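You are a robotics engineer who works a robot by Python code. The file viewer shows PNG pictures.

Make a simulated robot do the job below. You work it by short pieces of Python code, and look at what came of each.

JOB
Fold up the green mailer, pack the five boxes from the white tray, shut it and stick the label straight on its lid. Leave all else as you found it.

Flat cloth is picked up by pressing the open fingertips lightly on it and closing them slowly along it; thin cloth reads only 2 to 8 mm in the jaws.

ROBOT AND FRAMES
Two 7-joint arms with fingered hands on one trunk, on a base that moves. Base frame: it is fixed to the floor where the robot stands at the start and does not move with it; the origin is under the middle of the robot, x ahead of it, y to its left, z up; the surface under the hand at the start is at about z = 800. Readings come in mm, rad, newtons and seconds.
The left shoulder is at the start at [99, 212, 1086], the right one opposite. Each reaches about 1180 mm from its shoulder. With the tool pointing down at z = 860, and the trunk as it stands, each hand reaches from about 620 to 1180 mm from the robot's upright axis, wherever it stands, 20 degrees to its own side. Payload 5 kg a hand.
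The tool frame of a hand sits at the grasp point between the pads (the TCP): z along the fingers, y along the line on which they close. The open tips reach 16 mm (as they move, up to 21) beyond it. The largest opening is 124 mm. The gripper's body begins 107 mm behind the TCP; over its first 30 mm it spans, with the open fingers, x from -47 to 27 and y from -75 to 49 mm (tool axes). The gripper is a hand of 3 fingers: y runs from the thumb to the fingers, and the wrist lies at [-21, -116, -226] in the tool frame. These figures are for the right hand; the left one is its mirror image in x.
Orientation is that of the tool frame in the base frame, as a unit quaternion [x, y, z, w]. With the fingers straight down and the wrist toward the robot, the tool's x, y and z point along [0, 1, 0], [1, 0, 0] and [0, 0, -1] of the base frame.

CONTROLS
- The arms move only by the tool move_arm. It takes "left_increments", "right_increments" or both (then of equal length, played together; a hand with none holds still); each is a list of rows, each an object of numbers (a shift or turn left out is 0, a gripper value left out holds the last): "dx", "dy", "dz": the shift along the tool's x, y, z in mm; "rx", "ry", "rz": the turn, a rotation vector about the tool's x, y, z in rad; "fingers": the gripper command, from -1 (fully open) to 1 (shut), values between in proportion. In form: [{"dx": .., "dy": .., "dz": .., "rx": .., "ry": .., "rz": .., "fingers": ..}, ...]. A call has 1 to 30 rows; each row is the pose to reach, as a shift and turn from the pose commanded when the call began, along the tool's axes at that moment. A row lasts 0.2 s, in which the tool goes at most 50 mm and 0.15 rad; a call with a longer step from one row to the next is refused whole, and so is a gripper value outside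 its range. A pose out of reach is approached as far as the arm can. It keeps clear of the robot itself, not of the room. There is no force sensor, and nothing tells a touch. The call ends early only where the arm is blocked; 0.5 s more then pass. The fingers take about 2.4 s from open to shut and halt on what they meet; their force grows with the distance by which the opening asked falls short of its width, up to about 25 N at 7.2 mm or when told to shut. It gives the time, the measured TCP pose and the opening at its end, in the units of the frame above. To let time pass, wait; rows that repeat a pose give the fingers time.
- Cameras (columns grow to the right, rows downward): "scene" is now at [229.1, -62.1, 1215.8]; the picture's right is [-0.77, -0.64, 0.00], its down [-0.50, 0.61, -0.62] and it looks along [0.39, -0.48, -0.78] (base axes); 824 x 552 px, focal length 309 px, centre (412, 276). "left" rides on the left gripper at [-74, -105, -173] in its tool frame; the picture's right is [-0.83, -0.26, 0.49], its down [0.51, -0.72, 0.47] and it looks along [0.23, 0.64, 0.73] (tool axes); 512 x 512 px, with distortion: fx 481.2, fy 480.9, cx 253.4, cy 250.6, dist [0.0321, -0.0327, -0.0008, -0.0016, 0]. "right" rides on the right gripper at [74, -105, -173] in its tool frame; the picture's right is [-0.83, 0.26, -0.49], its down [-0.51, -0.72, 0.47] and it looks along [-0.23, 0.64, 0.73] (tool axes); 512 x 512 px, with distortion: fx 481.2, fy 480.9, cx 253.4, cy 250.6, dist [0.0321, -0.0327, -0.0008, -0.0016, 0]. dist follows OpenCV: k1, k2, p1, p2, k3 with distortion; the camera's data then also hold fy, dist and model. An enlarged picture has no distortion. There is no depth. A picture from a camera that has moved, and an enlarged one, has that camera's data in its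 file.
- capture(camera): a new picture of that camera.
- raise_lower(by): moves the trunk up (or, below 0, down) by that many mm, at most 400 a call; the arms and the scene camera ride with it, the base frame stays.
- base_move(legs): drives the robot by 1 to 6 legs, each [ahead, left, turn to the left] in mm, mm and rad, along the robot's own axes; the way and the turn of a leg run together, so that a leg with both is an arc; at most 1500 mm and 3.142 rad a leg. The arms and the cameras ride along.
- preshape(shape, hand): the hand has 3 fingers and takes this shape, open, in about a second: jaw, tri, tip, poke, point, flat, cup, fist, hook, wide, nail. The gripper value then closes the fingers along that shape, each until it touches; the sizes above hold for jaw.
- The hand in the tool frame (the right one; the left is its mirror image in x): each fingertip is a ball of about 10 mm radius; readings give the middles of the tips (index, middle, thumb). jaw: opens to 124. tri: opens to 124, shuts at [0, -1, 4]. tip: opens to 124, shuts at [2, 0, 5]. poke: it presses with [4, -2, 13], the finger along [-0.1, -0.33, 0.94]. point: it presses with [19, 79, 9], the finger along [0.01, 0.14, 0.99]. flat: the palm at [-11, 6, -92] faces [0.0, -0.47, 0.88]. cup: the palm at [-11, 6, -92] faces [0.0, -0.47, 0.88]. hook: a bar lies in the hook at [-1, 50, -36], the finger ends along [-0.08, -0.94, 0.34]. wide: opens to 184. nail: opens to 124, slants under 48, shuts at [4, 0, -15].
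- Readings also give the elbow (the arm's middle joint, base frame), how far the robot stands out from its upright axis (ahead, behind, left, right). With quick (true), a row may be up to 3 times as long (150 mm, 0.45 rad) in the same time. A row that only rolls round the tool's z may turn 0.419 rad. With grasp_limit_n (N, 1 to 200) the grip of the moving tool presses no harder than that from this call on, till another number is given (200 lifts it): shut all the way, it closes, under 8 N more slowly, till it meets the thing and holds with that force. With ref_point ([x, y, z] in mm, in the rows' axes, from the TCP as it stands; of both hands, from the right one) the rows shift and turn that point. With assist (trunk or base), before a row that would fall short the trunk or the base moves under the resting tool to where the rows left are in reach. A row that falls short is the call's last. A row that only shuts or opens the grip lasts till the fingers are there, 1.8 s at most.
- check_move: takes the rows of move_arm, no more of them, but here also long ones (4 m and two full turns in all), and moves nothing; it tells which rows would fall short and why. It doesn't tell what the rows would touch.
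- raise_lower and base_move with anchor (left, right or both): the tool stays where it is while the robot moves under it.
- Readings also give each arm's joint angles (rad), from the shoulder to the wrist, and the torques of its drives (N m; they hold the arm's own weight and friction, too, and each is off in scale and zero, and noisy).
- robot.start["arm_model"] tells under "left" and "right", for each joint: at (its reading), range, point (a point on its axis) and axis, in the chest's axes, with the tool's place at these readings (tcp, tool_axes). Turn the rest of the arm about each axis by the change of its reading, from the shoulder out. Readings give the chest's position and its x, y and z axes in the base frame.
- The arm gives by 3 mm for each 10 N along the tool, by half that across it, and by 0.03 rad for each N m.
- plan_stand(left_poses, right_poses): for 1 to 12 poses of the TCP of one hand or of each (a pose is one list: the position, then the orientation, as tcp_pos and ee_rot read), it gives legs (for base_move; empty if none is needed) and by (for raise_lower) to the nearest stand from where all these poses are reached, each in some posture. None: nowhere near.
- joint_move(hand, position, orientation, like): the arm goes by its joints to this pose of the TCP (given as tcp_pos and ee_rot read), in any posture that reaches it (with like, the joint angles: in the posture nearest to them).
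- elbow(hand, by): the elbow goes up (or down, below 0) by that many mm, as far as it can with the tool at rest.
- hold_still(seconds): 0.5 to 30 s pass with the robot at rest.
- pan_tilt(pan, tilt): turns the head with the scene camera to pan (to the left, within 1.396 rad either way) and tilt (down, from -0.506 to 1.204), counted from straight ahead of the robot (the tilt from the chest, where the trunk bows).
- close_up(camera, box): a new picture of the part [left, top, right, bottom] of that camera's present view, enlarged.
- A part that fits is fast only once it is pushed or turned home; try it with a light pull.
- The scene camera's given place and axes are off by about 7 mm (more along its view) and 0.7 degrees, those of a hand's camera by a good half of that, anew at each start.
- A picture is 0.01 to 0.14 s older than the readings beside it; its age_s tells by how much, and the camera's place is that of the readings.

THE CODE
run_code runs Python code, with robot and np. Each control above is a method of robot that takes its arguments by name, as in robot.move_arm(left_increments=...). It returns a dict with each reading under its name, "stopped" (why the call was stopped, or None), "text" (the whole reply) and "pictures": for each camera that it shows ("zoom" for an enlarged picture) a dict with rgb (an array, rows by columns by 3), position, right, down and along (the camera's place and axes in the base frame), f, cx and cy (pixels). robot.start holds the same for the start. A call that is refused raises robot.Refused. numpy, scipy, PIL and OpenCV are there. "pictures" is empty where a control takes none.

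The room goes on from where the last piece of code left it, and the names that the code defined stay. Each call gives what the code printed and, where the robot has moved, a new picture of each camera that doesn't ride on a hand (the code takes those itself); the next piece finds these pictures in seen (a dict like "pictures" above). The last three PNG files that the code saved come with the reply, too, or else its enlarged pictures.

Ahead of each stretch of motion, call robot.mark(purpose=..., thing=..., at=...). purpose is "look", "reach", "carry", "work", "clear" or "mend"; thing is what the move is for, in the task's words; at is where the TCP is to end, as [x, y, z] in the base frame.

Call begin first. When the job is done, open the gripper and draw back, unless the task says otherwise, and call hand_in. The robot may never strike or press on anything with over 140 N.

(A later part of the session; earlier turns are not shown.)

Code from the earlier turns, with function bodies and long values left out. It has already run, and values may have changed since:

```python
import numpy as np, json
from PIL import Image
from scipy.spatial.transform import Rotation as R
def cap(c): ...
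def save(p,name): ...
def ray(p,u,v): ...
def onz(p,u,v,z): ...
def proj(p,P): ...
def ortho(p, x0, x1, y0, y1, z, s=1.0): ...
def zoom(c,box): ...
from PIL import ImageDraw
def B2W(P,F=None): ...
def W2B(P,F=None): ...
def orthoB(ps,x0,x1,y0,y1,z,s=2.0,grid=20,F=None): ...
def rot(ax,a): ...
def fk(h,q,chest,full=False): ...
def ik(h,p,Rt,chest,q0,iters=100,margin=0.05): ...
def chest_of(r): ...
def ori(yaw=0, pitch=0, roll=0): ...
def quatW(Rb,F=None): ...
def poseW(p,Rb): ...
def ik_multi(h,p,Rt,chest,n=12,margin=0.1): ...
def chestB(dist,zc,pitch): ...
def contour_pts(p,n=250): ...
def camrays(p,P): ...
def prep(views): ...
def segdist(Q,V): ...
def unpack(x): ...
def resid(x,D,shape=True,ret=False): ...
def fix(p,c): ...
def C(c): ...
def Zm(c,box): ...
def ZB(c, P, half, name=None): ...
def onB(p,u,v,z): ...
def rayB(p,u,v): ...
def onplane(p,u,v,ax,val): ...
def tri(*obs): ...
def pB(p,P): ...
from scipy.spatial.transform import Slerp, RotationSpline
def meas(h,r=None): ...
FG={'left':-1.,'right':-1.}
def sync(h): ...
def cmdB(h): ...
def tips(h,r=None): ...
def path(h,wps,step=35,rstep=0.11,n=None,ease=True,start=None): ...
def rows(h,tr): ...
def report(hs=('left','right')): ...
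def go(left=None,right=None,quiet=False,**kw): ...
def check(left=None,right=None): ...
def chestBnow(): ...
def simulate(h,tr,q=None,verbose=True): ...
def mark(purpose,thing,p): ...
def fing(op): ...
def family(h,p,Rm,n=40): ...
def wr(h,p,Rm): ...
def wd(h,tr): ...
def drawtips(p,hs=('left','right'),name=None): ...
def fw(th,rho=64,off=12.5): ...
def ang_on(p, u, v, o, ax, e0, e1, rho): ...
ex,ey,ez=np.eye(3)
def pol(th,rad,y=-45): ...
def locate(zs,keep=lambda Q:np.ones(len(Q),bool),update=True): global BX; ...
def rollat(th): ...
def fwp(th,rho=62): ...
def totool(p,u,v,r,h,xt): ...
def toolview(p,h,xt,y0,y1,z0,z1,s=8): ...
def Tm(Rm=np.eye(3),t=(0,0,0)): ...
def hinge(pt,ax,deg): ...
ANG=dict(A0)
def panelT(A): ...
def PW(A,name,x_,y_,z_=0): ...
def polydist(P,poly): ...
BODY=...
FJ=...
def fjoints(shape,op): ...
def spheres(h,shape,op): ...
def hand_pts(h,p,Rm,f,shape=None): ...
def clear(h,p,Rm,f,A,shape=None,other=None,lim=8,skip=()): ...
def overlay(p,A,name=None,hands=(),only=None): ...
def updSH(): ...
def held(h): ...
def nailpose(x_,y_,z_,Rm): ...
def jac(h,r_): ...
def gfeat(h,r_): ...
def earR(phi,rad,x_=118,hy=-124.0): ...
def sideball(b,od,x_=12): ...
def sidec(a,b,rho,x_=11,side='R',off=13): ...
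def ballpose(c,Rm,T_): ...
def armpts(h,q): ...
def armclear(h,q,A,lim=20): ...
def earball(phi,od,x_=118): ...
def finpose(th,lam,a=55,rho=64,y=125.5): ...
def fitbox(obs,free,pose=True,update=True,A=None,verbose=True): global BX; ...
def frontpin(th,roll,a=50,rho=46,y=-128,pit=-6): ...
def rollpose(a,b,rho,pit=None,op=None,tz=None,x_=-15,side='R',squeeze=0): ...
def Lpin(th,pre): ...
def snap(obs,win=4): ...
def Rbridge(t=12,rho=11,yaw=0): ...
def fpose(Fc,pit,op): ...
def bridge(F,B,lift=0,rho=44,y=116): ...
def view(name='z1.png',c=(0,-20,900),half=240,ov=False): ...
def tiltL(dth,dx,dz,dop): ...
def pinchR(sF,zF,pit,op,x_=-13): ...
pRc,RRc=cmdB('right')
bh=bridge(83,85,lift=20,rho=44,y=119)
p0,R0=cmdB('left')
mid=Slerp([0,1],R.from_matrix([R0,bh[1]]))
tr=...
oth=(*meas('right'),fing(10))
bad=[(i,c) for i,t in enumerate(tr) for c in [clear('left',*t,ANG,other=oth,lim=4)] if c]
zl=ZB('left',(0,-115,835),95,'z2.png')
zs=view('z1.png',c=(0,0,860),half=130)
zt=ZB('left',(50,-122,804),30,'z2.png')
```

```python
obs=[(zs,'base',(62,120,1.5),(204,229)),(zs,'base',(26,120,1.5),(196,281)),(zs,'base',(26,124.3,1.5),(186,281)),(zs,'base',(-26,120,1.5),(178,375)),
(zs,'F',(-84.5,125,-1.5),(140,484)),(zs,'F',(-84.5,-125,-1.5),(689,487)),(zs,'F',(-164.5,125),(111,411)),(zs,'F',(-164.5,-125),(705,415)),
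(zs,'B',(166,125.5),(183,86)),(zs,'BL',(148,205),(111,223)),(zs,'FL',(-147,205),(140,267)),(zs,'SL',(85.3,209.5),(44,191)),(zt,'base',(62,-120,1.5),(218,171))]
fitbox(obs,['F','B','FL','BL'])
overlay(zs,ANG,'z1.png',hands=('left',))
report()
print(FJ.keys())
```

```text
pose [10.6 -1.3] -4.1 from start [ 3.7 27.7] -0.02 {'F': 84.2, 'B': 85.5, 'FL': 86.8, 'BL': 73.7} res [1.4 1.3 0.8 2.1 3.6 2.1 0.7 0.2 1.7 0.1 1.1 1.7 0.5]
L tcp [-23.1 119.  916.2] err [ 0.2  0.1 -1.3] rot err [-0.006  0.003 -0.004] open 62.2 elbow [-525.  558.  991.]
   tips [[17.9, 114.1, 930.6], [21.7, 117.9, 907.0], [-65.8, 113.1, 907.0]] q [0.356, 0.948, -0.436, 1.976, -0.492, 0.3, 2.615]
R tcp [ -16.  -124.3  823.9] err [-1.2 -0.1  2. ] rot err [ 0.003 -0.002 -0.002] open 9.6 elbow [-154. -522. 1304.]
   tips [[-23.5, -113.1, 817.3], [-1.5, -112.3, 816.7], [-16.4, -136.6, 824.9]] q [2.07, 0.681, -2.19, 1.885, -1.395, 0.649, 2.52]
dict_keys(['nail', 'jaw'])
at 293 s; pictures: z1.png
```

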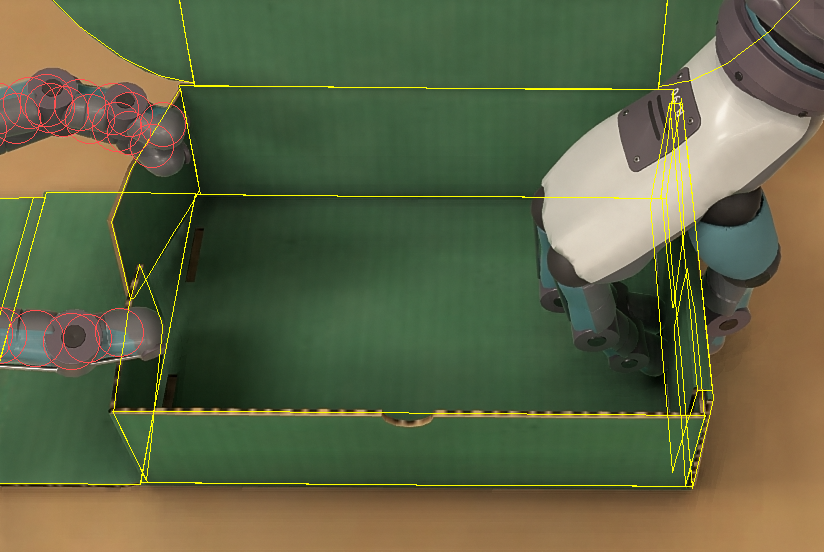

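```python
RB=np.array([[0.16354003,0.98646646,-0.01177182],[0.16903174,-0.03977472,-0.98480772],[-0.97194801,0.15906568,-0.17324891]])
RB=R.from_matrix(RB).as_matrix()
pBr=np.array([-6.5,120,886.5])
trL=path('left',[(pBr+[-1,0,19],RB,fing(60))],n=3)
mark('work','front and back walls of the mailer upright',pBr)
for t in trL: print(clear('left',*t,ANG,lim=4))
trL2=path('left',[(pBr+[0,0,9],RB,fing(56)),(pBr,RB,fing(47))],n=5,start=trL[-1])
pRc,RRc=cmdB('right'); pR2=np.array([-16,-124.3,823.5]); RR2=ori(90,-13,0)
go(left=trL,quiet=True)
go(left=trL2,right=path('right',[(pR2,RR2,1)],n=4),grasp_limit_n=6)
zs=view('z1.png',c=(0,0,860),half=130); overlay(zs,dict(ANG,F=90,B=90),'z1.png',only=['F','B','base'])
zt=ZB('left',(50,-122,804),30,'z2.png'); zr=ZB('right',(-70,-125,870),35,'z3.png')
```

```text
{}
{}
{}
L tcp [ -7.7 119.7 890.6] err [-1.2 -0.3  4.1] rot err [-0.002 -0.011  0.006] open 44.0 elbow [-502.  547.  982.]
   tips [[19.8, 112.6, 903.1], [27.7, 116.3, 882.4], [-36.9, 116.7, 888.3]] q [0.445, 0.913, -0.501, 1.85, -0.496, 0.431, 2.595]
R tcp [ -15.9 -123.4  824.5] err [0.1 0.9 1. ] rot err [ 0.005 -0.007  0.004] open 10.1 elbow [-157. -521. 1310.]
   tips [[-23.3, -110.7, 817.5], [-0.4, -110.0, 816.6], [-16.1, -136.3, 824.4]] q [2.082, 0.682, -2.208, 1.902, -1.445, 0.621, 2.628]
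at 296 s; pictures: scene, z1.png, z2.png, z3.png
```

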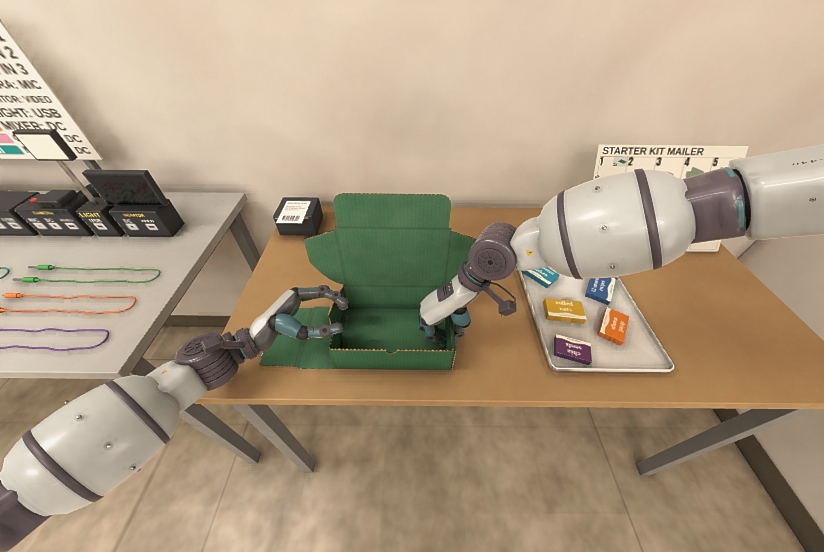

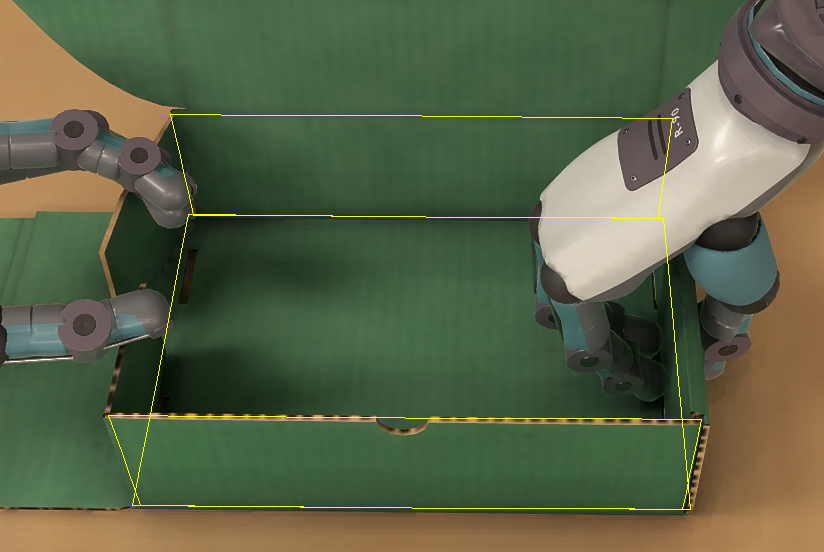

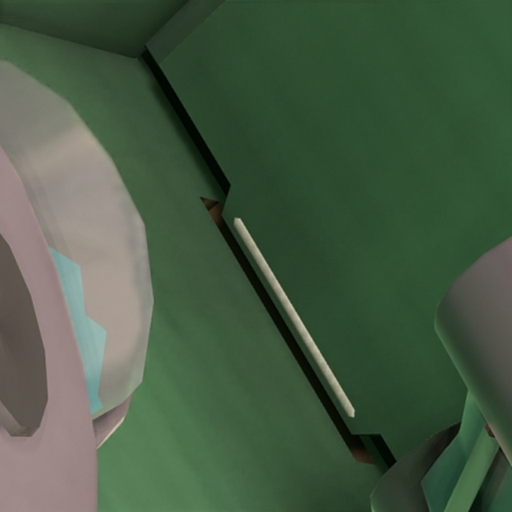

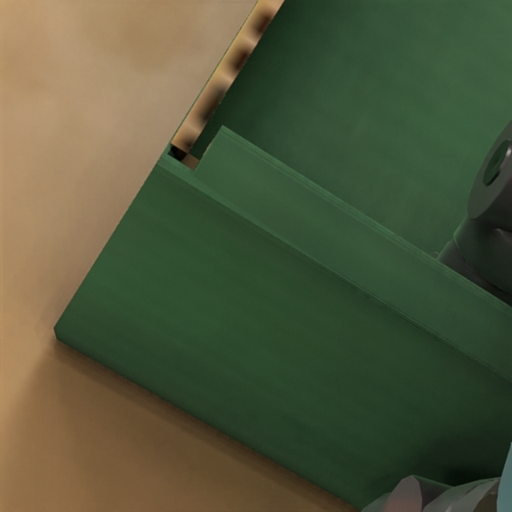

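```python
ANG.update(F=90.3,B=88)
go(right=[(pR2,RR2,1),(pR2,RR2,1)],grasp_limit_n=200)
oth=(*meas('right'),fing(10))
Rm=ori(-100,20,27); pQ=np.array([-70.0,-113.0,902.7])
p0,R0=cmdB('left')
tr=path('left',[(p0+[-3,0,32],None,FG['left']),(pQ+[-14,70,50],Slerp([0,1],R.from_matrix([R0,Rm]))(0.8).as_matrix(),0.9),(pQ+[-4,6,22],Rm,1),(pQ+[0,0,6],Rm,1)])
bad=[(i,c) for i,t in enumerate(tr) for c in [clear('left',*t,ANG,other=oth,lim=4)] if c]
print(len(tr),bad)
```

```text
R tcp [ -16.1 -123.6  824.5] err [-0.1  0.7  1. ] rot err [ 0.004 -0.003  0.001] open 11.0 elbow [-156. -522. 1309.]
   tips [[-24.3, -112.2, 817.4], [-0.6, -110.8, 816.9], [-15.3, -136.4, 824.8]] q [2.08, 0.682, -2.208, 1.902, -1.443, 0.621, 2.627]
21 [(17, {'m2-hand': 2}), (18, {'m2-hand': 1})]
at 297 s; pictures: scene
```

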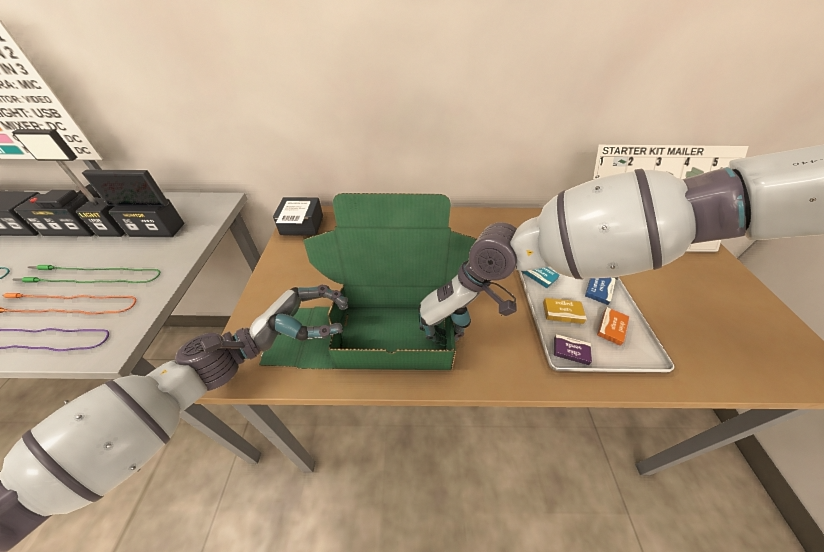

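```python
tr=path('left',[(p0+[-3,0,32],None,FG['left']),(pQ+[-20,70,48],Slerp([0,1],R.from_matrix([R0,Rm]))(0.8).as_matrix(),0.9),(pQ+[-9,6,20],Rm,1),(pQ+[0,0,6],Rm,1)])
bad=[(i,c) for i,t in enumerate(tr) for c in [clear('left',*t,ANG,other=oth,lim=2)] if c]
assert not bad,bad
mark('reach','top of the right side wall of the mailer',pQ)
go(left=tr,grasp_limit_n=200)
report(['right'])
zl=ZB('left',(-82,-122,881),22,'z2.png')
for P in [(-85.3,-128.5,882),(-81.5,-122,882),(-84.5,-125,881)]:
    print(P,pB(zl,np.array([P])).round(0))
print(pB(zl,tips('left')).round(0))
```

```text
L tcp [ -71.1 -112.6  907.5] err [-1.1  0.4 -1.2] rot err [-0.001  0.009 -0.003] open 0.1 elbow [-301.  476. 1000.]
   tips [[-78.4, -121.2, 901.7], [-57.3, -117.8, 912.5], [-69.4, -109.8, 904.4]] q [1.066, 0.742, -1.072, 2.183, -2.023, 0.688, 2.459]
R tcp [ -15.3 -123.5  825.2] err [0.7 0.8 1.7] rot err [-0.    -0.003 -0.007] open 8.5 elbow [-155. -524. 1310.]
   tips [[-23.4, -112.1, 818.0], [1.0, -110.8, 817.1], [-15.9, -134.4, 825.0]] q [2.087, 0.682, -2.21, 1.906, -1.45, 0.621, 2.644]
(-85.3, -128.5, 882) [[261. 181.]]
(-81.5, -122, 882) [[249. 260.]]
(-84.5, -125, 881) [[272. 218.]]
[[  36.  204.]
 [-202.  356.]
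 [ -38.  360.]]
at 302 s; pictures: scene, z2.png
```

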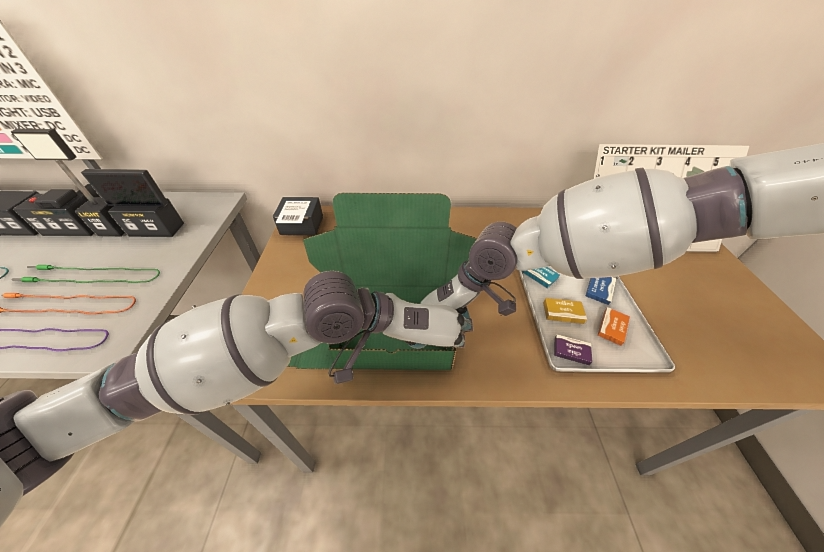

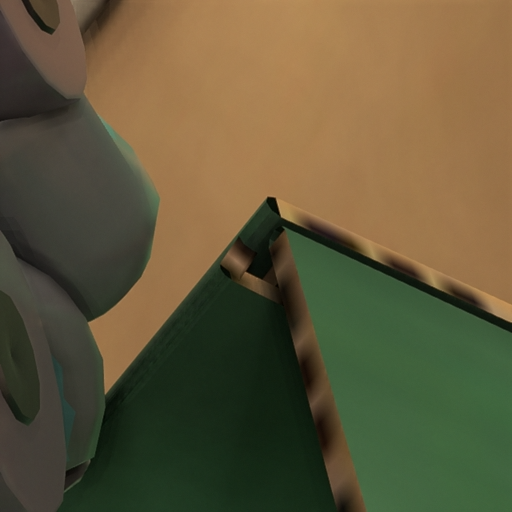

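```python
pQ=np.array([-66.5,-110.5,902.7])
mark('work','press the top of the right side wall down',pQ-[0,0,5])
go(left=[(pQ+[0,0,dz],Rm,1) for dz in (1,-5,-12,-18,-23,-27)],right=[(pR2+[0,0,dz],RR2,1) for dz in (0,0,-1,-2,-3,-3)])
zl=ZB('left',(-82,-122,881),22,'z2.png')
for P in [(-85.3,-128.5,882),(-81.5,-122,882),(-84.5,-125,881)]:
    print(P,pB(zl,np.array([P])).round(0))
```

```text
L tcp [ -67.7 -110.3  897.5] err [-1.2  0.2 21.8] rot err [-0.033  0.003 -0.001] open 0.1 elbow [-309.  482. 1002.]
   tips [[-74.6, -120.7, 893.1], [-53.1, -115.8, 904.3], [-66.0, -108.5, 895.0]] q [1.049, 0.754, -1.084, 2.154, -1.979, 0.623, 2.395]
R tcp [ -15.6 -123.9  824.5] err [0.4 0.4 4. ] rot err [ 0.001 -0.011 -0.004] open 8.0 elbow [-153. -525. 1307.]
   tips [[-24.7, -111.7, 817.7], [0.8, -111.2, 816.5], [-16.1, -134.8, 824.2]] q [2.082, 0.681, -2.21, 1.899, -1.452, 0.618, 2.641]
(-85.3, -128.5, 882) [[263. 183.]]
(-81.5, -122, 882) [[247. 260.]]
(-84.5, -125, 881) [[272. 218.]]
at 303 s; pictures: scene, z2.png
```

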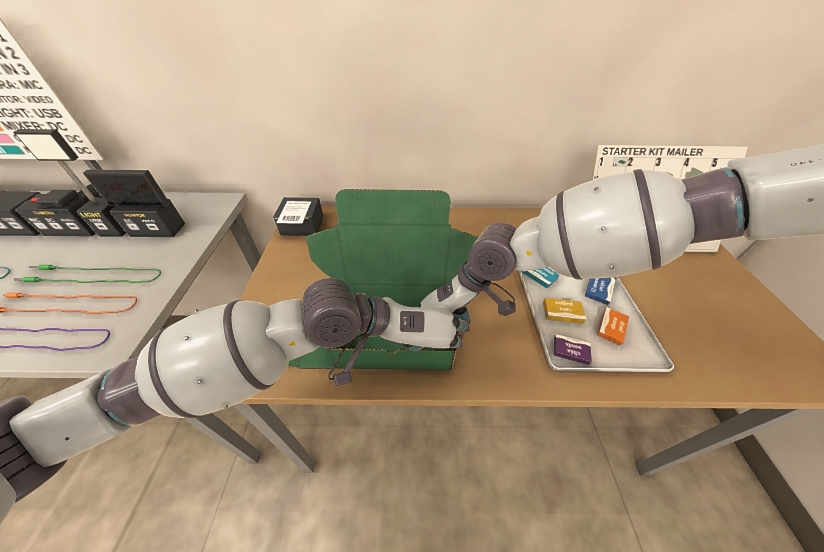

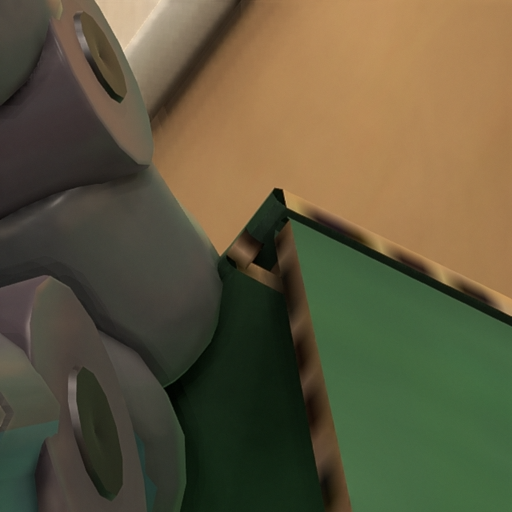

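```python
pR3=pR2+[0,0,-3]
mark('work','right inner wall of the mailer into its slots',pR3)
go(right=[(pR3,RR2,1),(pR3,RR2,1)],grasp_limit_n=10)
report(['left'])
zl=ZB('left',(-82,-122,881),22,'z2.png')
print(pB(zl,np.array([(-85.3,-128.5,882),(-81.5,-122,882)])).round(0))
```

```text
R tcp [ -15.8 -123.5  824.8] err [0.2 0.8 4.3] rot err [-0.001 -0.009 -0.007] open 9.1 elbow [-156. -521. 1306.]
   tips [[-23.1, -111.5, 817.8], [-0.6, -111.0, 817.0], [-16.0, -135.2, 824.4]] q [2.082, 0.679, -2.21, 1.899, -1.452, 0.62, 2.642]
L tcp [ -65.1 -111.4  899.2] err [ 1.4 -0.9 23.5] rot err [-0.039  0.001 -0.   ] open 0.1 elbow [-307.  481. 1001.]
   tips [[-74.0, -120.8, 894.2], [-49.9, -115.7, 905.4], [-64.2, -110.2, 897.3]] q [1.051, 0.752, -1.082, 2.154, -1.979, 0.62, 2.395]
[[263. 187.]
 [248. 262.]]
at 304 s; pictures: scene, z2.png
```

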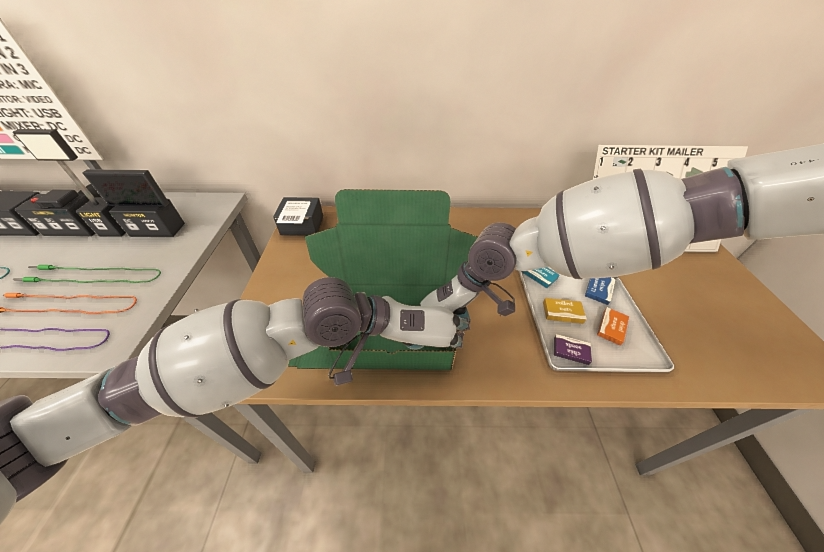

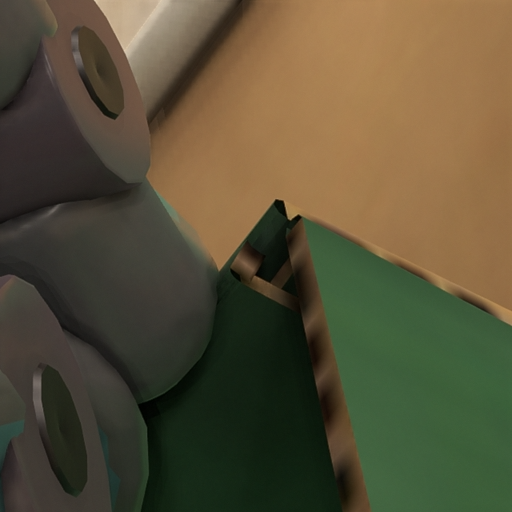

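```python
mark('work','press the top of the right side wall down',pQ-[0,0,5])
go(left=[(pQ+[0,0,dz],Rm,1) for dz in (-16,-5)],quiet=True)
go(right=[(pR2+[0,0,-1],RR2,1)],grasp_limit_n=5)
go(left=[(pQ+[0,0,dz],Rm,1) for dz in (-12,-20,-26,-30)])
zl=ZB('left',(-82,-122,881),22,'z2.png')
print(pB(zl,np.array([(-85.3,-128.5,882),(-81.5,-122,882)])).round(0))
view('z1.png',c=(0,-100,830),half=90);
```

```text
R tcp [ -16.7 -124.1  824.3] err [-0.7  0.2  1.8] rot err [-0.002 -0.007 -0.005] open 9.3 elbow [-153. -523. 1311.]
   tips [[-25.9, -110.3, 815.4], [-0.2, -110.7, 815.1], [-18.8, -136.0, 823.2]] q [2.086, 0.681, -2.21, 1.904, -1.452, 0.621, 2.646]
L tcp [ -67.4 -110.8  898.7] err [-0.9 -0.3 26. ] rot err [-0.037  0.003 -0.   ] open 0.1 elbow [-310.  485. 1000.]
   tips [[-76.7, -119.7, 893.2], [-52.2, -115.1, 904.9], [-67.0, -110.2, 897.9]] q [1.049, 0.75, -1.08, 2.155, -1.979, 0.625, 2.398]
[[265. 184.]
 [249. 261.]]
at 307 s; pictures: scene, z2.png, z1.png
```

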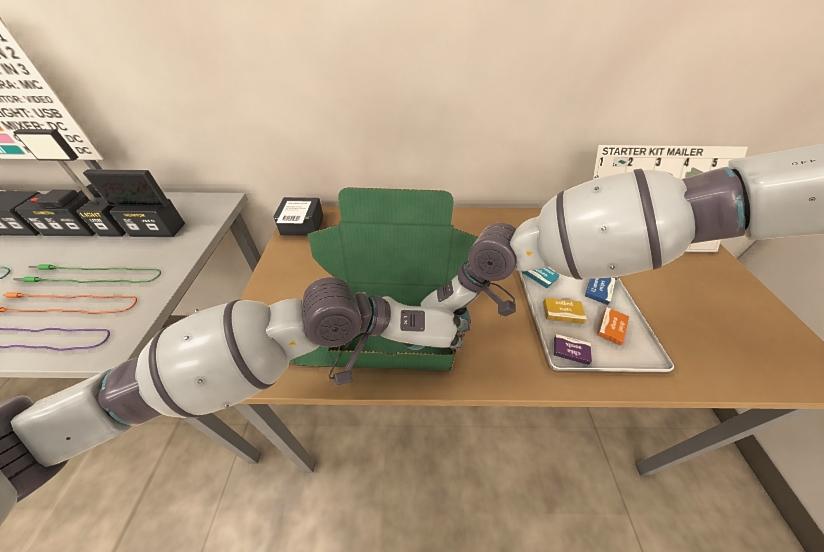

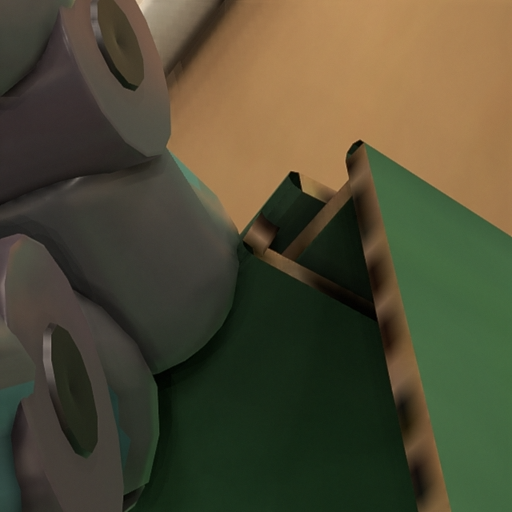

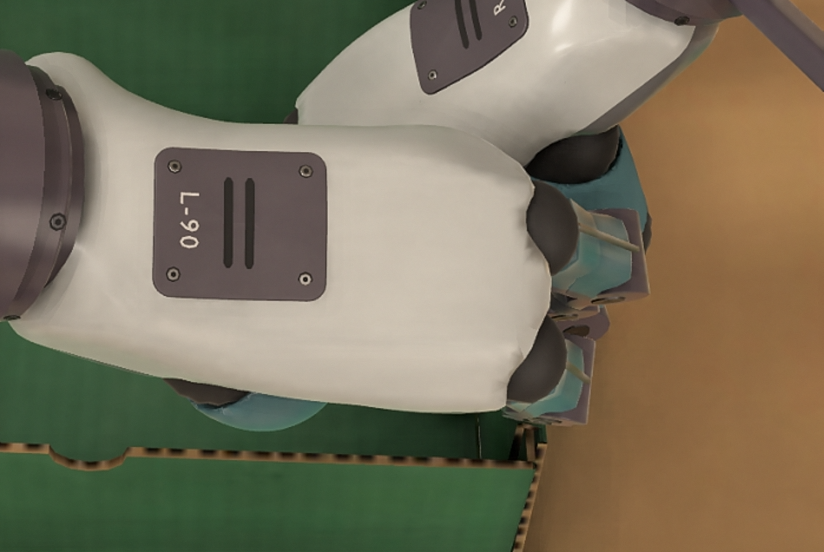

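```python
ZB('scene',(-52,-122,803),32,'z1.png'); ZB('left',(-83,-127,881),12,'z2.png'); ZB('right',(-70,-128,850),50,'z3.png');
```

```text
at 307 s; pictures: z1.png, z2.png, z3.png
```

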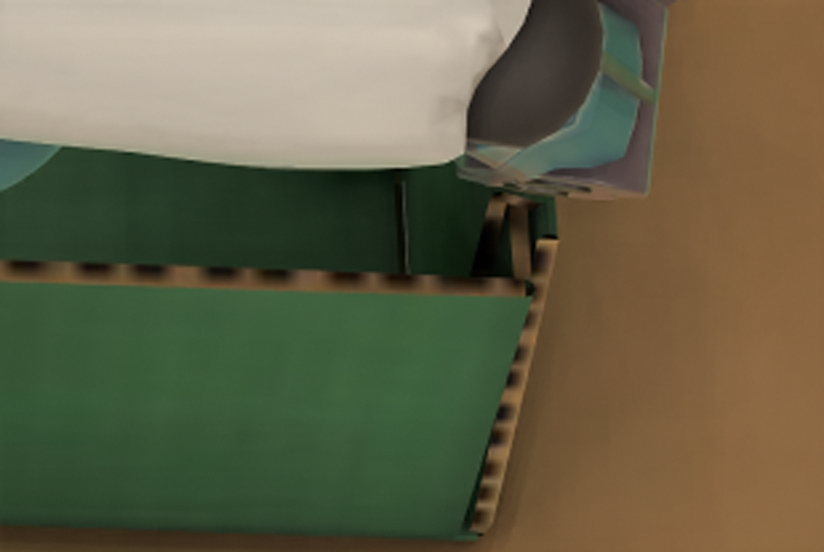

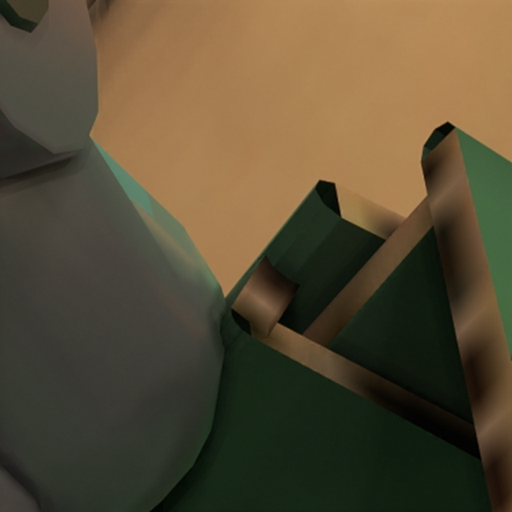

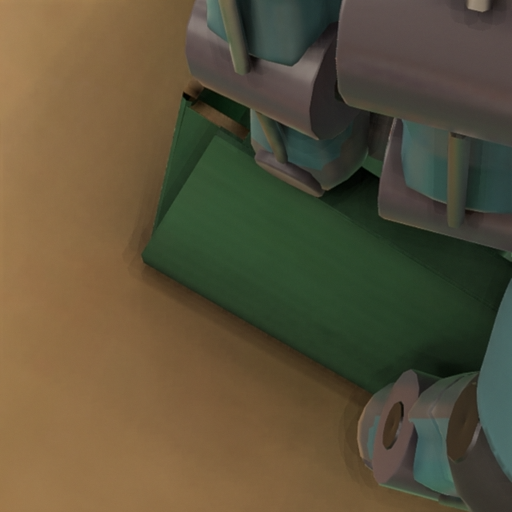

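```python
pQ=np.array([-66.5,-112.5,902.7])
mark('work','right inner wall of the mailer into its slots',pR2)
pR3=pR2+[0,0.5,1]
go(left=[(pQ+[0,1,-18],Rm,1),(pQ+[0,0,-8],Rm,1),(pQ+[0,0,-5],Rm,1),(pQ+[0,0,-5],Rm,1),(pQ+[0,0,-5],Rm,1),(pQ+[0,0,-5],Rm,1)],
   right=[(pR3,RR2,fing(o)) for o in (0,4,8,11,14,16)],grasp_limit_n=200)
ZB('scene',(-52,-122,803),32,'z1.png'); ZB('left',(-83,-127,881),22,'z2.png');
```

```text
L tcp [ -65.9 -113.1  901. ] err [ 0.6 -0.6  3.3] rot err [-0.003  0.005 -0.   ] open 0.1 elbow [-301.  480. 1002.]
   tips [[-74.9, -121.0, 893.7], [-50.7, -117.6, 907.0], [-65.5, -112.5, 900.2]] q [1.063, 0.742, -1.082, 2.162, -2.009, 0.667, 2.433]
R tcp [ -15.8 -123.8  825.9] err [0.2 0.  1.4] rot err [-0.004 -0.008 -0.007] open 16.8 elbow [-153. -523. 1311.]
   tips [[-23.3, -107.3, 816.6], [0.2, -108.2, 817.7], [-17.2, -139.8, 826.2]] q [2.087, 0.679, -2.211, 1.908, -1.456, 0.623, 2.653]
at 309 s; pictures: scene, z1.png, z2.png
```

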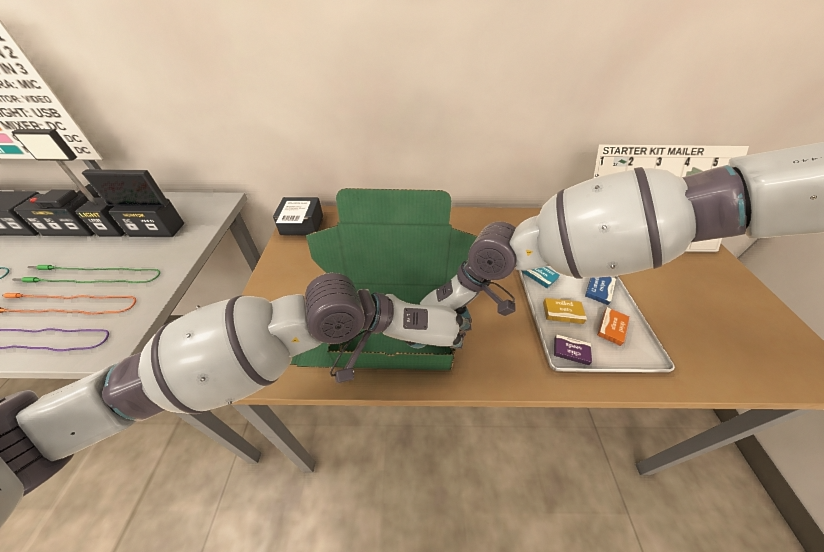

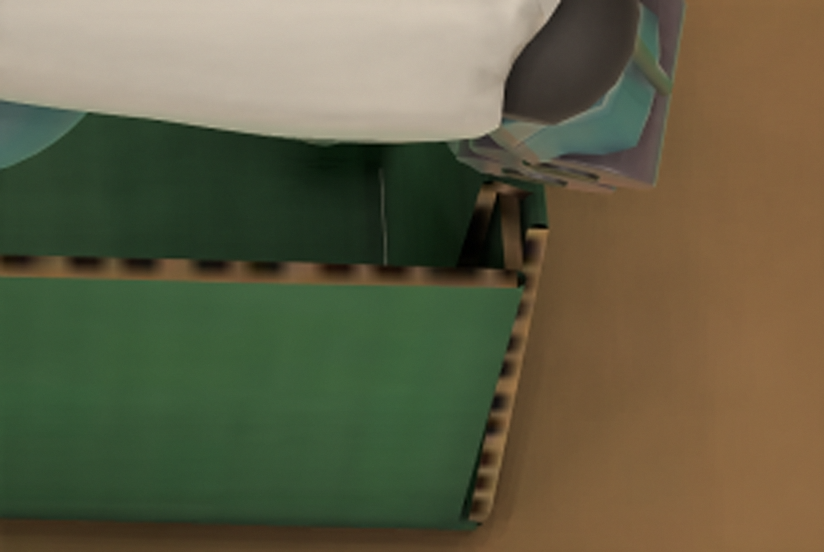

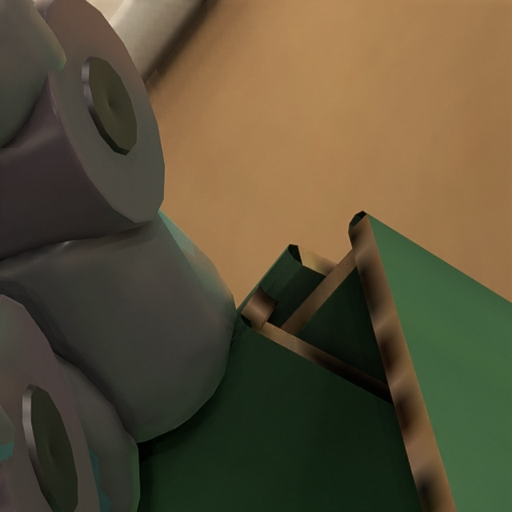

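```python
mark('work','right inner wall of the mailer into its slots',pR3)
go(left=[(pQ+[0,0.5,-12],Rm,1),(pQ+[0,1,-18],Rm,1)])
ZB('left',(-83,-127,881),22,'z3.png')
go(right=[(pR3,RR2,fing(o)) for o in (14.5,13,11.5,10,8.5,7,5.5,4)])
report(['left'])
ZB('scene',(-52,-122,803),32,'z1.png'); ZB('left',(-83,-127,881),22,'z2.png');
```

```text
L tcp [ -67.5 -112.4  900.3] err [-1.  -0.9 15.6] rot err [-0.021  0.005  0.002] open 0.1 elbow [-307.  480. 1001.]
   tips [[-77.2, -120.7, 894.2], [-52.3, -116.8, 906.4], [-66.2, -111.3, 899.8]] q [1.052, 0.745, -1.079, 2.157, -1.993, 0.648, 2.412]
R tcp [ -18.8 -123.7  825.5] err [-2.8  0.1  1. ] rot err [-0.001 -0.009 -0.005] open 9.8 elbow [-149. -526. 1311.]
   tips [[-26.7, -112.1, 818.5], [-2.6, -110.8, 818.6], [-19.5, -134.8, 826.0]] q [2.086, 0.681, -2.21, 1.908, -1.454, 0.621, 2.648]
L tcp [ -68.1 -112.4  900.4] err [-1.6 -0.9 15.7] rot err [-0.022  0.007 -0.001] open 0.1 elbow [-307.  480. 1001.]
   tips [[-77.2, -120.4, 893.9], [-52.9, -116.8, 906.5], [-66.7, -111.3, 899.9]] q [1.052, 0.745, -1.077, 2.159, -1.991, 0.648, 2.412]
at 312 s; pictures: scene, z3.png, z1.png, z2.png
```

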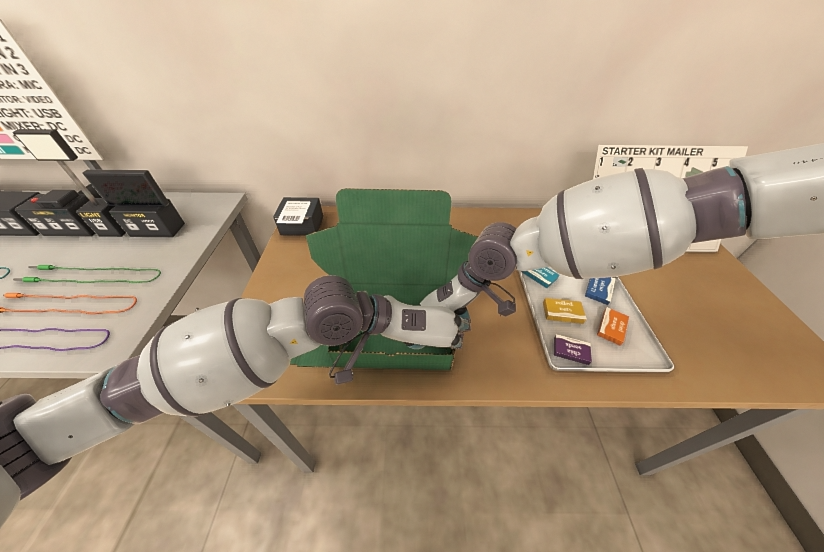

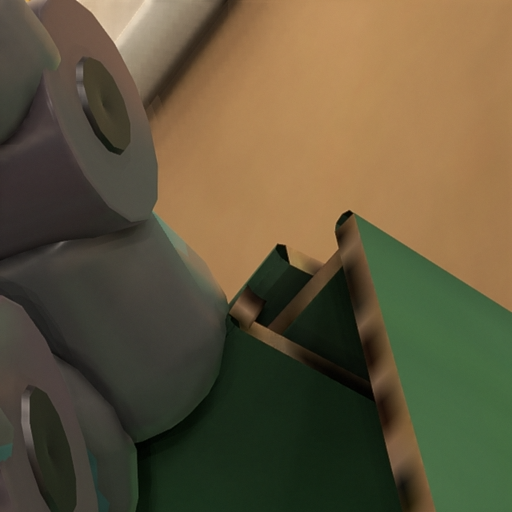

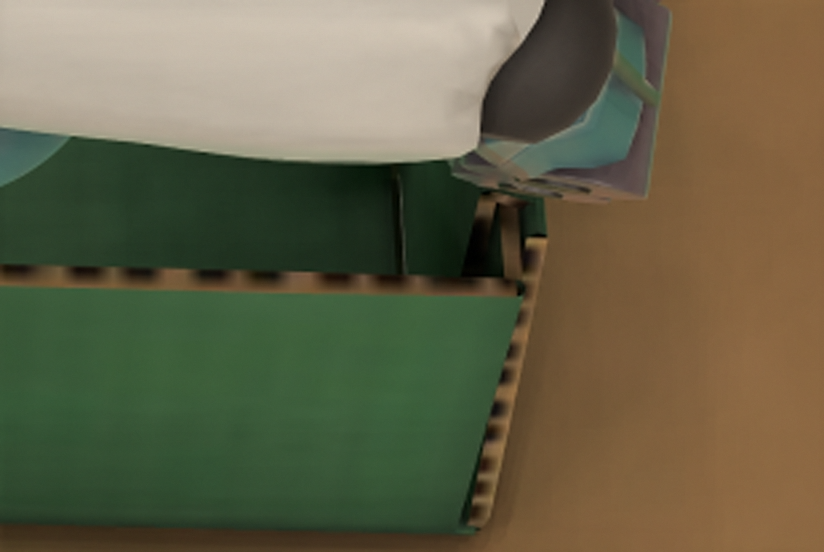

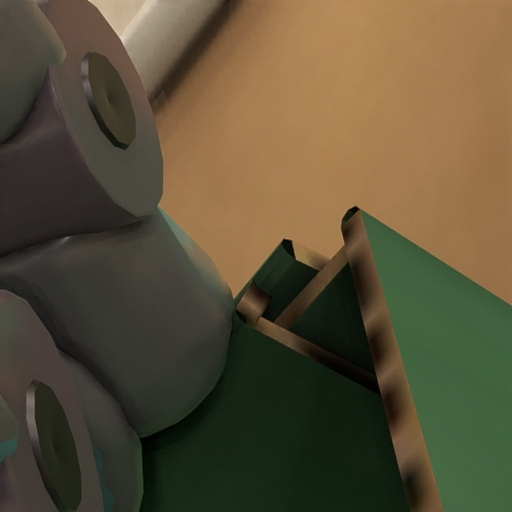

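```python
ANG.update(F=84,B=85)
oth=(*meas('right'),fing(10))
p0,R0=cmdB('left')
pH=pBr+[0,0,24]
tr=path('left',[(pQ+[-1,0,6],Rm,1),(pQ+[-12,8,20],Rm,1),(pQ+[-24,70,48],Slerp([0,1],R.from_matrix([RB,Rm]))(0.8).as_matrix(),0.9),(pH+[-3,-6,10],RB,fing(58)),(pH,RB,fing(60))])
bad=[(i,c) for i,t in enumerate(tr) for c in [clear('left',*t,ANG,other=oth,lim=2)] if c]
print(len(tr),bad)
assert not [b for b in bad if b[0]>1]
go(right=[(pR3,RR2,1)],grasp_limit_n=6,quiet=True)
mark('reach','left ears of the mailer',pH)
go(left=tr); report(['right'])
zs=view('z1.png',c=(0,0,860),half=130)
zt=ZB('left',(50,-122,804),30,'z2.png'); zp=ZB('left',(-15,-115,900),70,'z3.png')
```

```text
21 [(0, {'m2-hand': 2})]
L tcp [ -5.2 119.6 908.7] err [ 1.3 -0.4 -1.8] rot err [-0.004  0.009 -0.002] open 58.4 elbow [-494.  557.  996.]
   tips [[32.2, 111.2, 922.6], [35.6, 115.5, 898.3], [-44.5, 119.2, 901.0]] q [0.469, 0.951, -0.518, 1.885, -0.49, 0.405, 2.646]
R tcp [ -16.2 -124.1  824.4] err [-0.2 -0.3 -0.1] rot err [-0.004 -0.005 -0.005] open 10.9 elbow [-155. -524. 1312.]
   tips [[-25.5, -111.4, 817.5], [-1.4, -111.5, 816.9], [-16.3, -137.8, 824.5]] q [2.087, 0.681, -2.21, 1.904, -1.452, 0.625, 2.646]
at 318 s; pictures: scene, z1.png, z2.png, z3.png
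```

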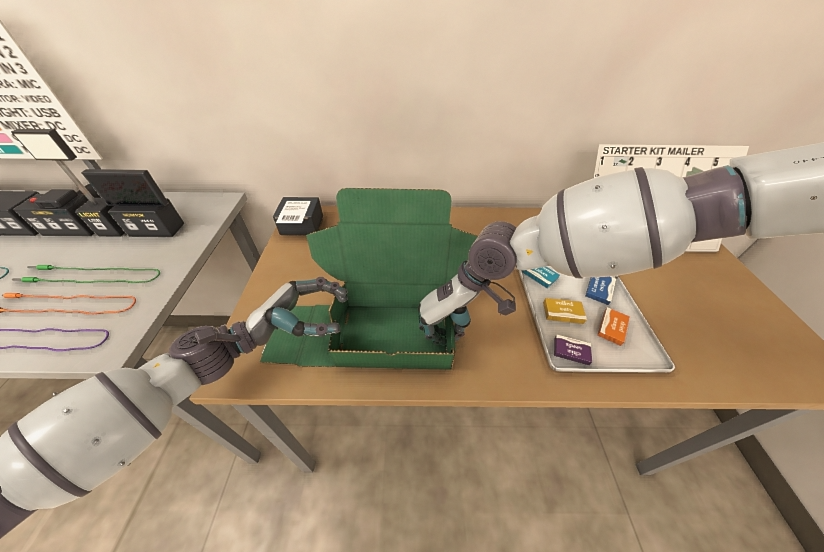

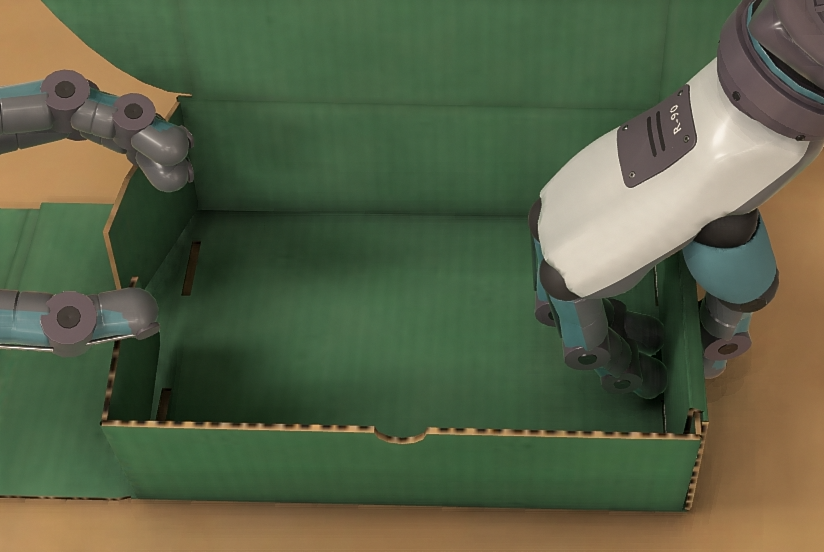

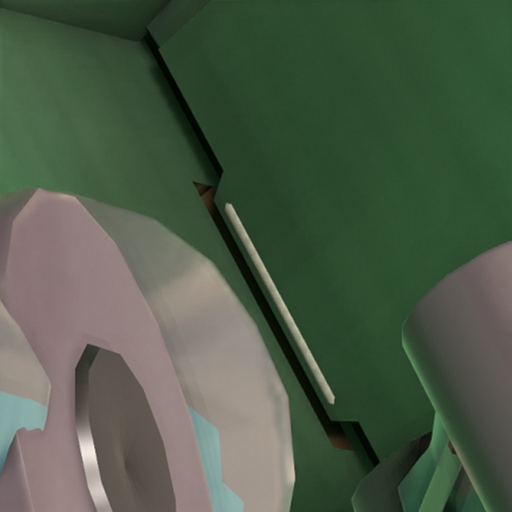

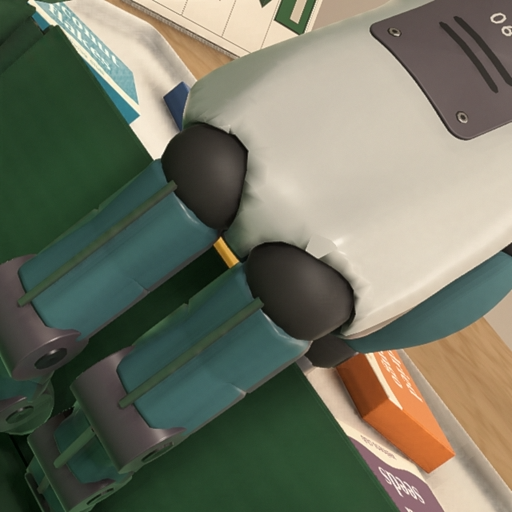

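```python
obs=[(zs,'base',(62,120,1.5),(201,242)),(zs,'base',(26,120,1.5),(192,295)),(zs,'base',(26,124.3,1.5),(182,295)),(zs,'base',(-26,120,1.5),(172,388)),
(zs,'F',(-84.5,125,-1.5),(134,497)),(zs,'F',(-84.5,-125,-1.5),(685,510)),(zs,'F',(-164.5,125),(103,423)),(zs,'F',(-164.5,-125),(700,438)),
(zs,'B',(166,125.5),(180,98)),(zs,'BL',(148,205),(106,234)),(zs,'FL',(-147,205),(134,278)),(zs,'SL',(85.3,209.5),(41,203)),(zt,'base',(62,-120,1.5),(192,182))]
fitbox(obs,['F','B','FL','BL'])
report()
pL_,RL_=meas('left')
zh=ZB('scene',pL_+RL_@np.array([0,-10,-80]),85)
im=Image.fromarray(zh['rgb']); d=ImageDraw.Draw(im)
for xx,col in ((-15,(255,255,0)),):
    for y_ in range(-60,61,20):
        uv=pB(zh,pL_+np.array([[xx,y_,-140],[xx,y_,-20]])@RL_.T); d.line([tuple(uv[0]),tuple(uv[1])],fill=col); d.text(tuple(uv[1]),str(y_),fill=col)
    for z_ in range(-140,-19,20):
        uv=pB(zh,pL_+np.array([[xx,-60,z_],[xx,60,z_]])@RL_.T); d.line([tuple(uv[0]),tuple(uv[1])],fill=col); d.text(tuple(uv[1]),str(z_),fill=col)
u=pB(zh,(pL_+RL_@np.array([11,6,-92]))[None])[0]; d.ellipse([u[0]-4,u[1]-4,u[0]+4,u[1]+4],fill=(255,0,0))
im.save('z1.png'); save(zh,'z2.png'); print(BODY)
```

```text
pose [ 2.9 -0.2] -0.97 from start [ 6.6 27.4] -0.99 {'F': 84.0, 'B': 85.4, 'FL': 86.7, 'BL': 73.6} res [1.2 1.3 0.6 1.7 2.7 2.1 0.5 0.3 1.2 0.1 0.4 1.6 1.1]
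L tcp [-10.1 119.7 908.7] err [ 1.3 -0.3 -1.8] rot err [-0.004  0.009 -0.002] open 58.4 elbow [-506.  549.  996.]
   tips [[27.5, 111.9, 922.6], [30.8, 116.3, 898.3], [-49.4, 118.6, 901.0]] q [0.469, 0.951, -0.518, 1.885, -0.49, 0.405, 2.646]
R tcp [ -17.  -124.2  824.4] err [-0.2 -0.3 -0.1] rot err [-0.004 -0.006 -0.005] open 10.9 elbow [-149. -526. 1312.]
   tips [[-26.5, -111.7, 817.5], [-2.4, -111.3, 816.9], [-16.8, -137.8, 824.5]] q [2.087, 0.681, -2.21, 1.904, -1.452, 0.625, 2.646]
[('palm', (-17, 36, -112), (-20, -60, -148), 22), ('palm', (5, 36, -112), (2, -60, -145), 22), ('flange', (-21, -68, -160), (-21, -90, -192), 36), ('wrist', (-21, -116, -226), (-21, -116, -226), 54), ('cam', (79, -115, -186), (79, -115, -186), 24), ('cam', (10, -85, -185), (79, -115, -186), 8), ('tbase', (0, -38, -108), (0, -46, -80), 19)]
at 318 s; pictures: z1.png, z2.png
```

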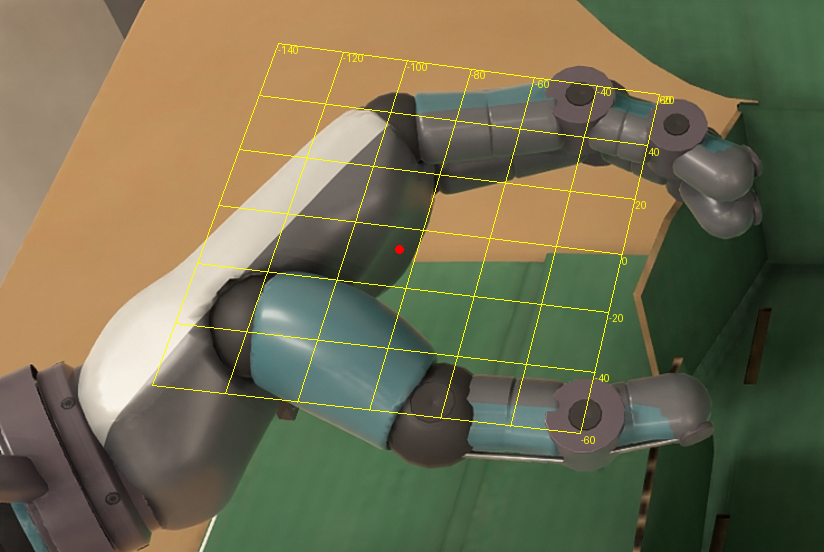

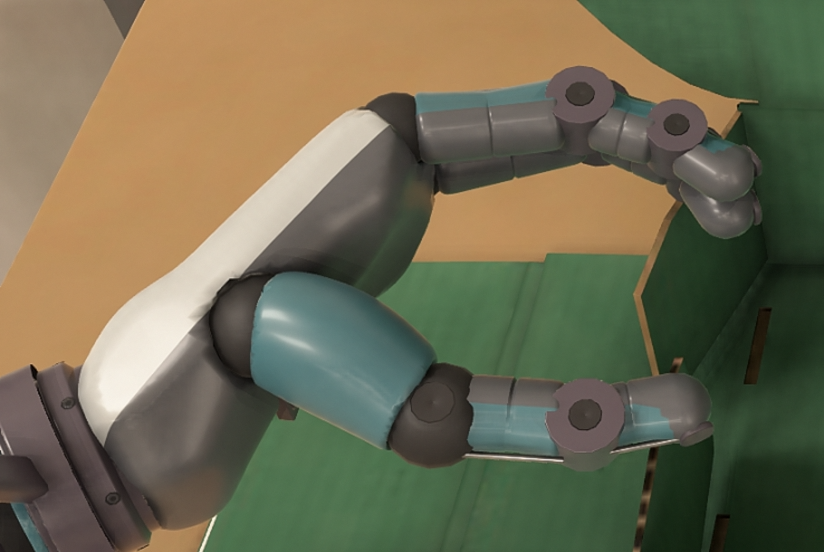

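```python
def palmR(roll,pit,xb,yb,zb,op):
    Rm=ori(90,0,-roll)@rot(ex,-np.radians(pit)); return (np.array([xb,yb,zb])-Rm@np.array([8,op/2+10,5.]),Rm,fing(op))
def palm_low(t,h='right'):
    p,Rm,f=t; s=1 if h=='right' else -1
    P=np.array([[s*x_,y_,-99] for x_ in (-23,1) for y_ in (5,15,25)]); return (p+P@Rm.T-[0,0,12]).round(0)
wp=[palmR(0,-13,-25.5,-108.5,818,15),palmR(16,-3,-12,-107.8,822,16),palmR(33,6,2,-107.8,827,16),palmR(48,10,15,-107.8,830,16)]
print(cmdB('right')[0],wp[0][0])
trR=path('right',wp[1:],start=wp[0],rstep=0.1)
A=dict(ANG,F=90,B=89,IR=180,SR=90,FR=90,BR=90)
for t in trR[::2]+[trR[-1]]: print(t[0].round(0),clear('right',*t,A,lim=5,skip=(('t2','SR'),('i2','IR'),('m2','IR'))))
print(palm_low(trR[-1])); print(wd('right',trR))
q=simulate('right',trR); print(armclear('right',q,A))
r=check(right=trR+[palmR(48,10,15,-107.8,808,16)])
```

```text
[ -16.77335128 -123.8671775   824.5       ] [ -17.5        -124.42672086  826.80849377]
[ -16. -125.  827.] {}
[  -9. -125.  829.] {}
[  -2. -126.  831.] {}
[   6. -126.  834.] {}
[  14. -126.  836.] {}
[  19. -126.  837.] {}
[  19. -126.  837.] {}
[[ -39. -139.  908.]
 [ -40. -129.  909.]
 [ -41. -119.  910.]
 [ -55. -139.  890.]
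 [ -56. -129.  891.]
 [ -57. -119.  893.]]
[588, 574, 561, 551, 543, 537, 534, 531, 530, 531, 532]
right sim worst 0.0004 q [ 1.36  1.05 -1.57  2.1  -2.84  0.25  2.95] elbow [-315. -648. 1133.] wrist [-117. -280.  988.]
{}
check 12 every row is in reach
right fingertips at the last pose, as now bent (base frame): [[433.0, -423.0, 809.0], [448.0, -428.0, 827.0], [432.0, -451.0, 813.0]]
at 318 s; pictures: scene
```

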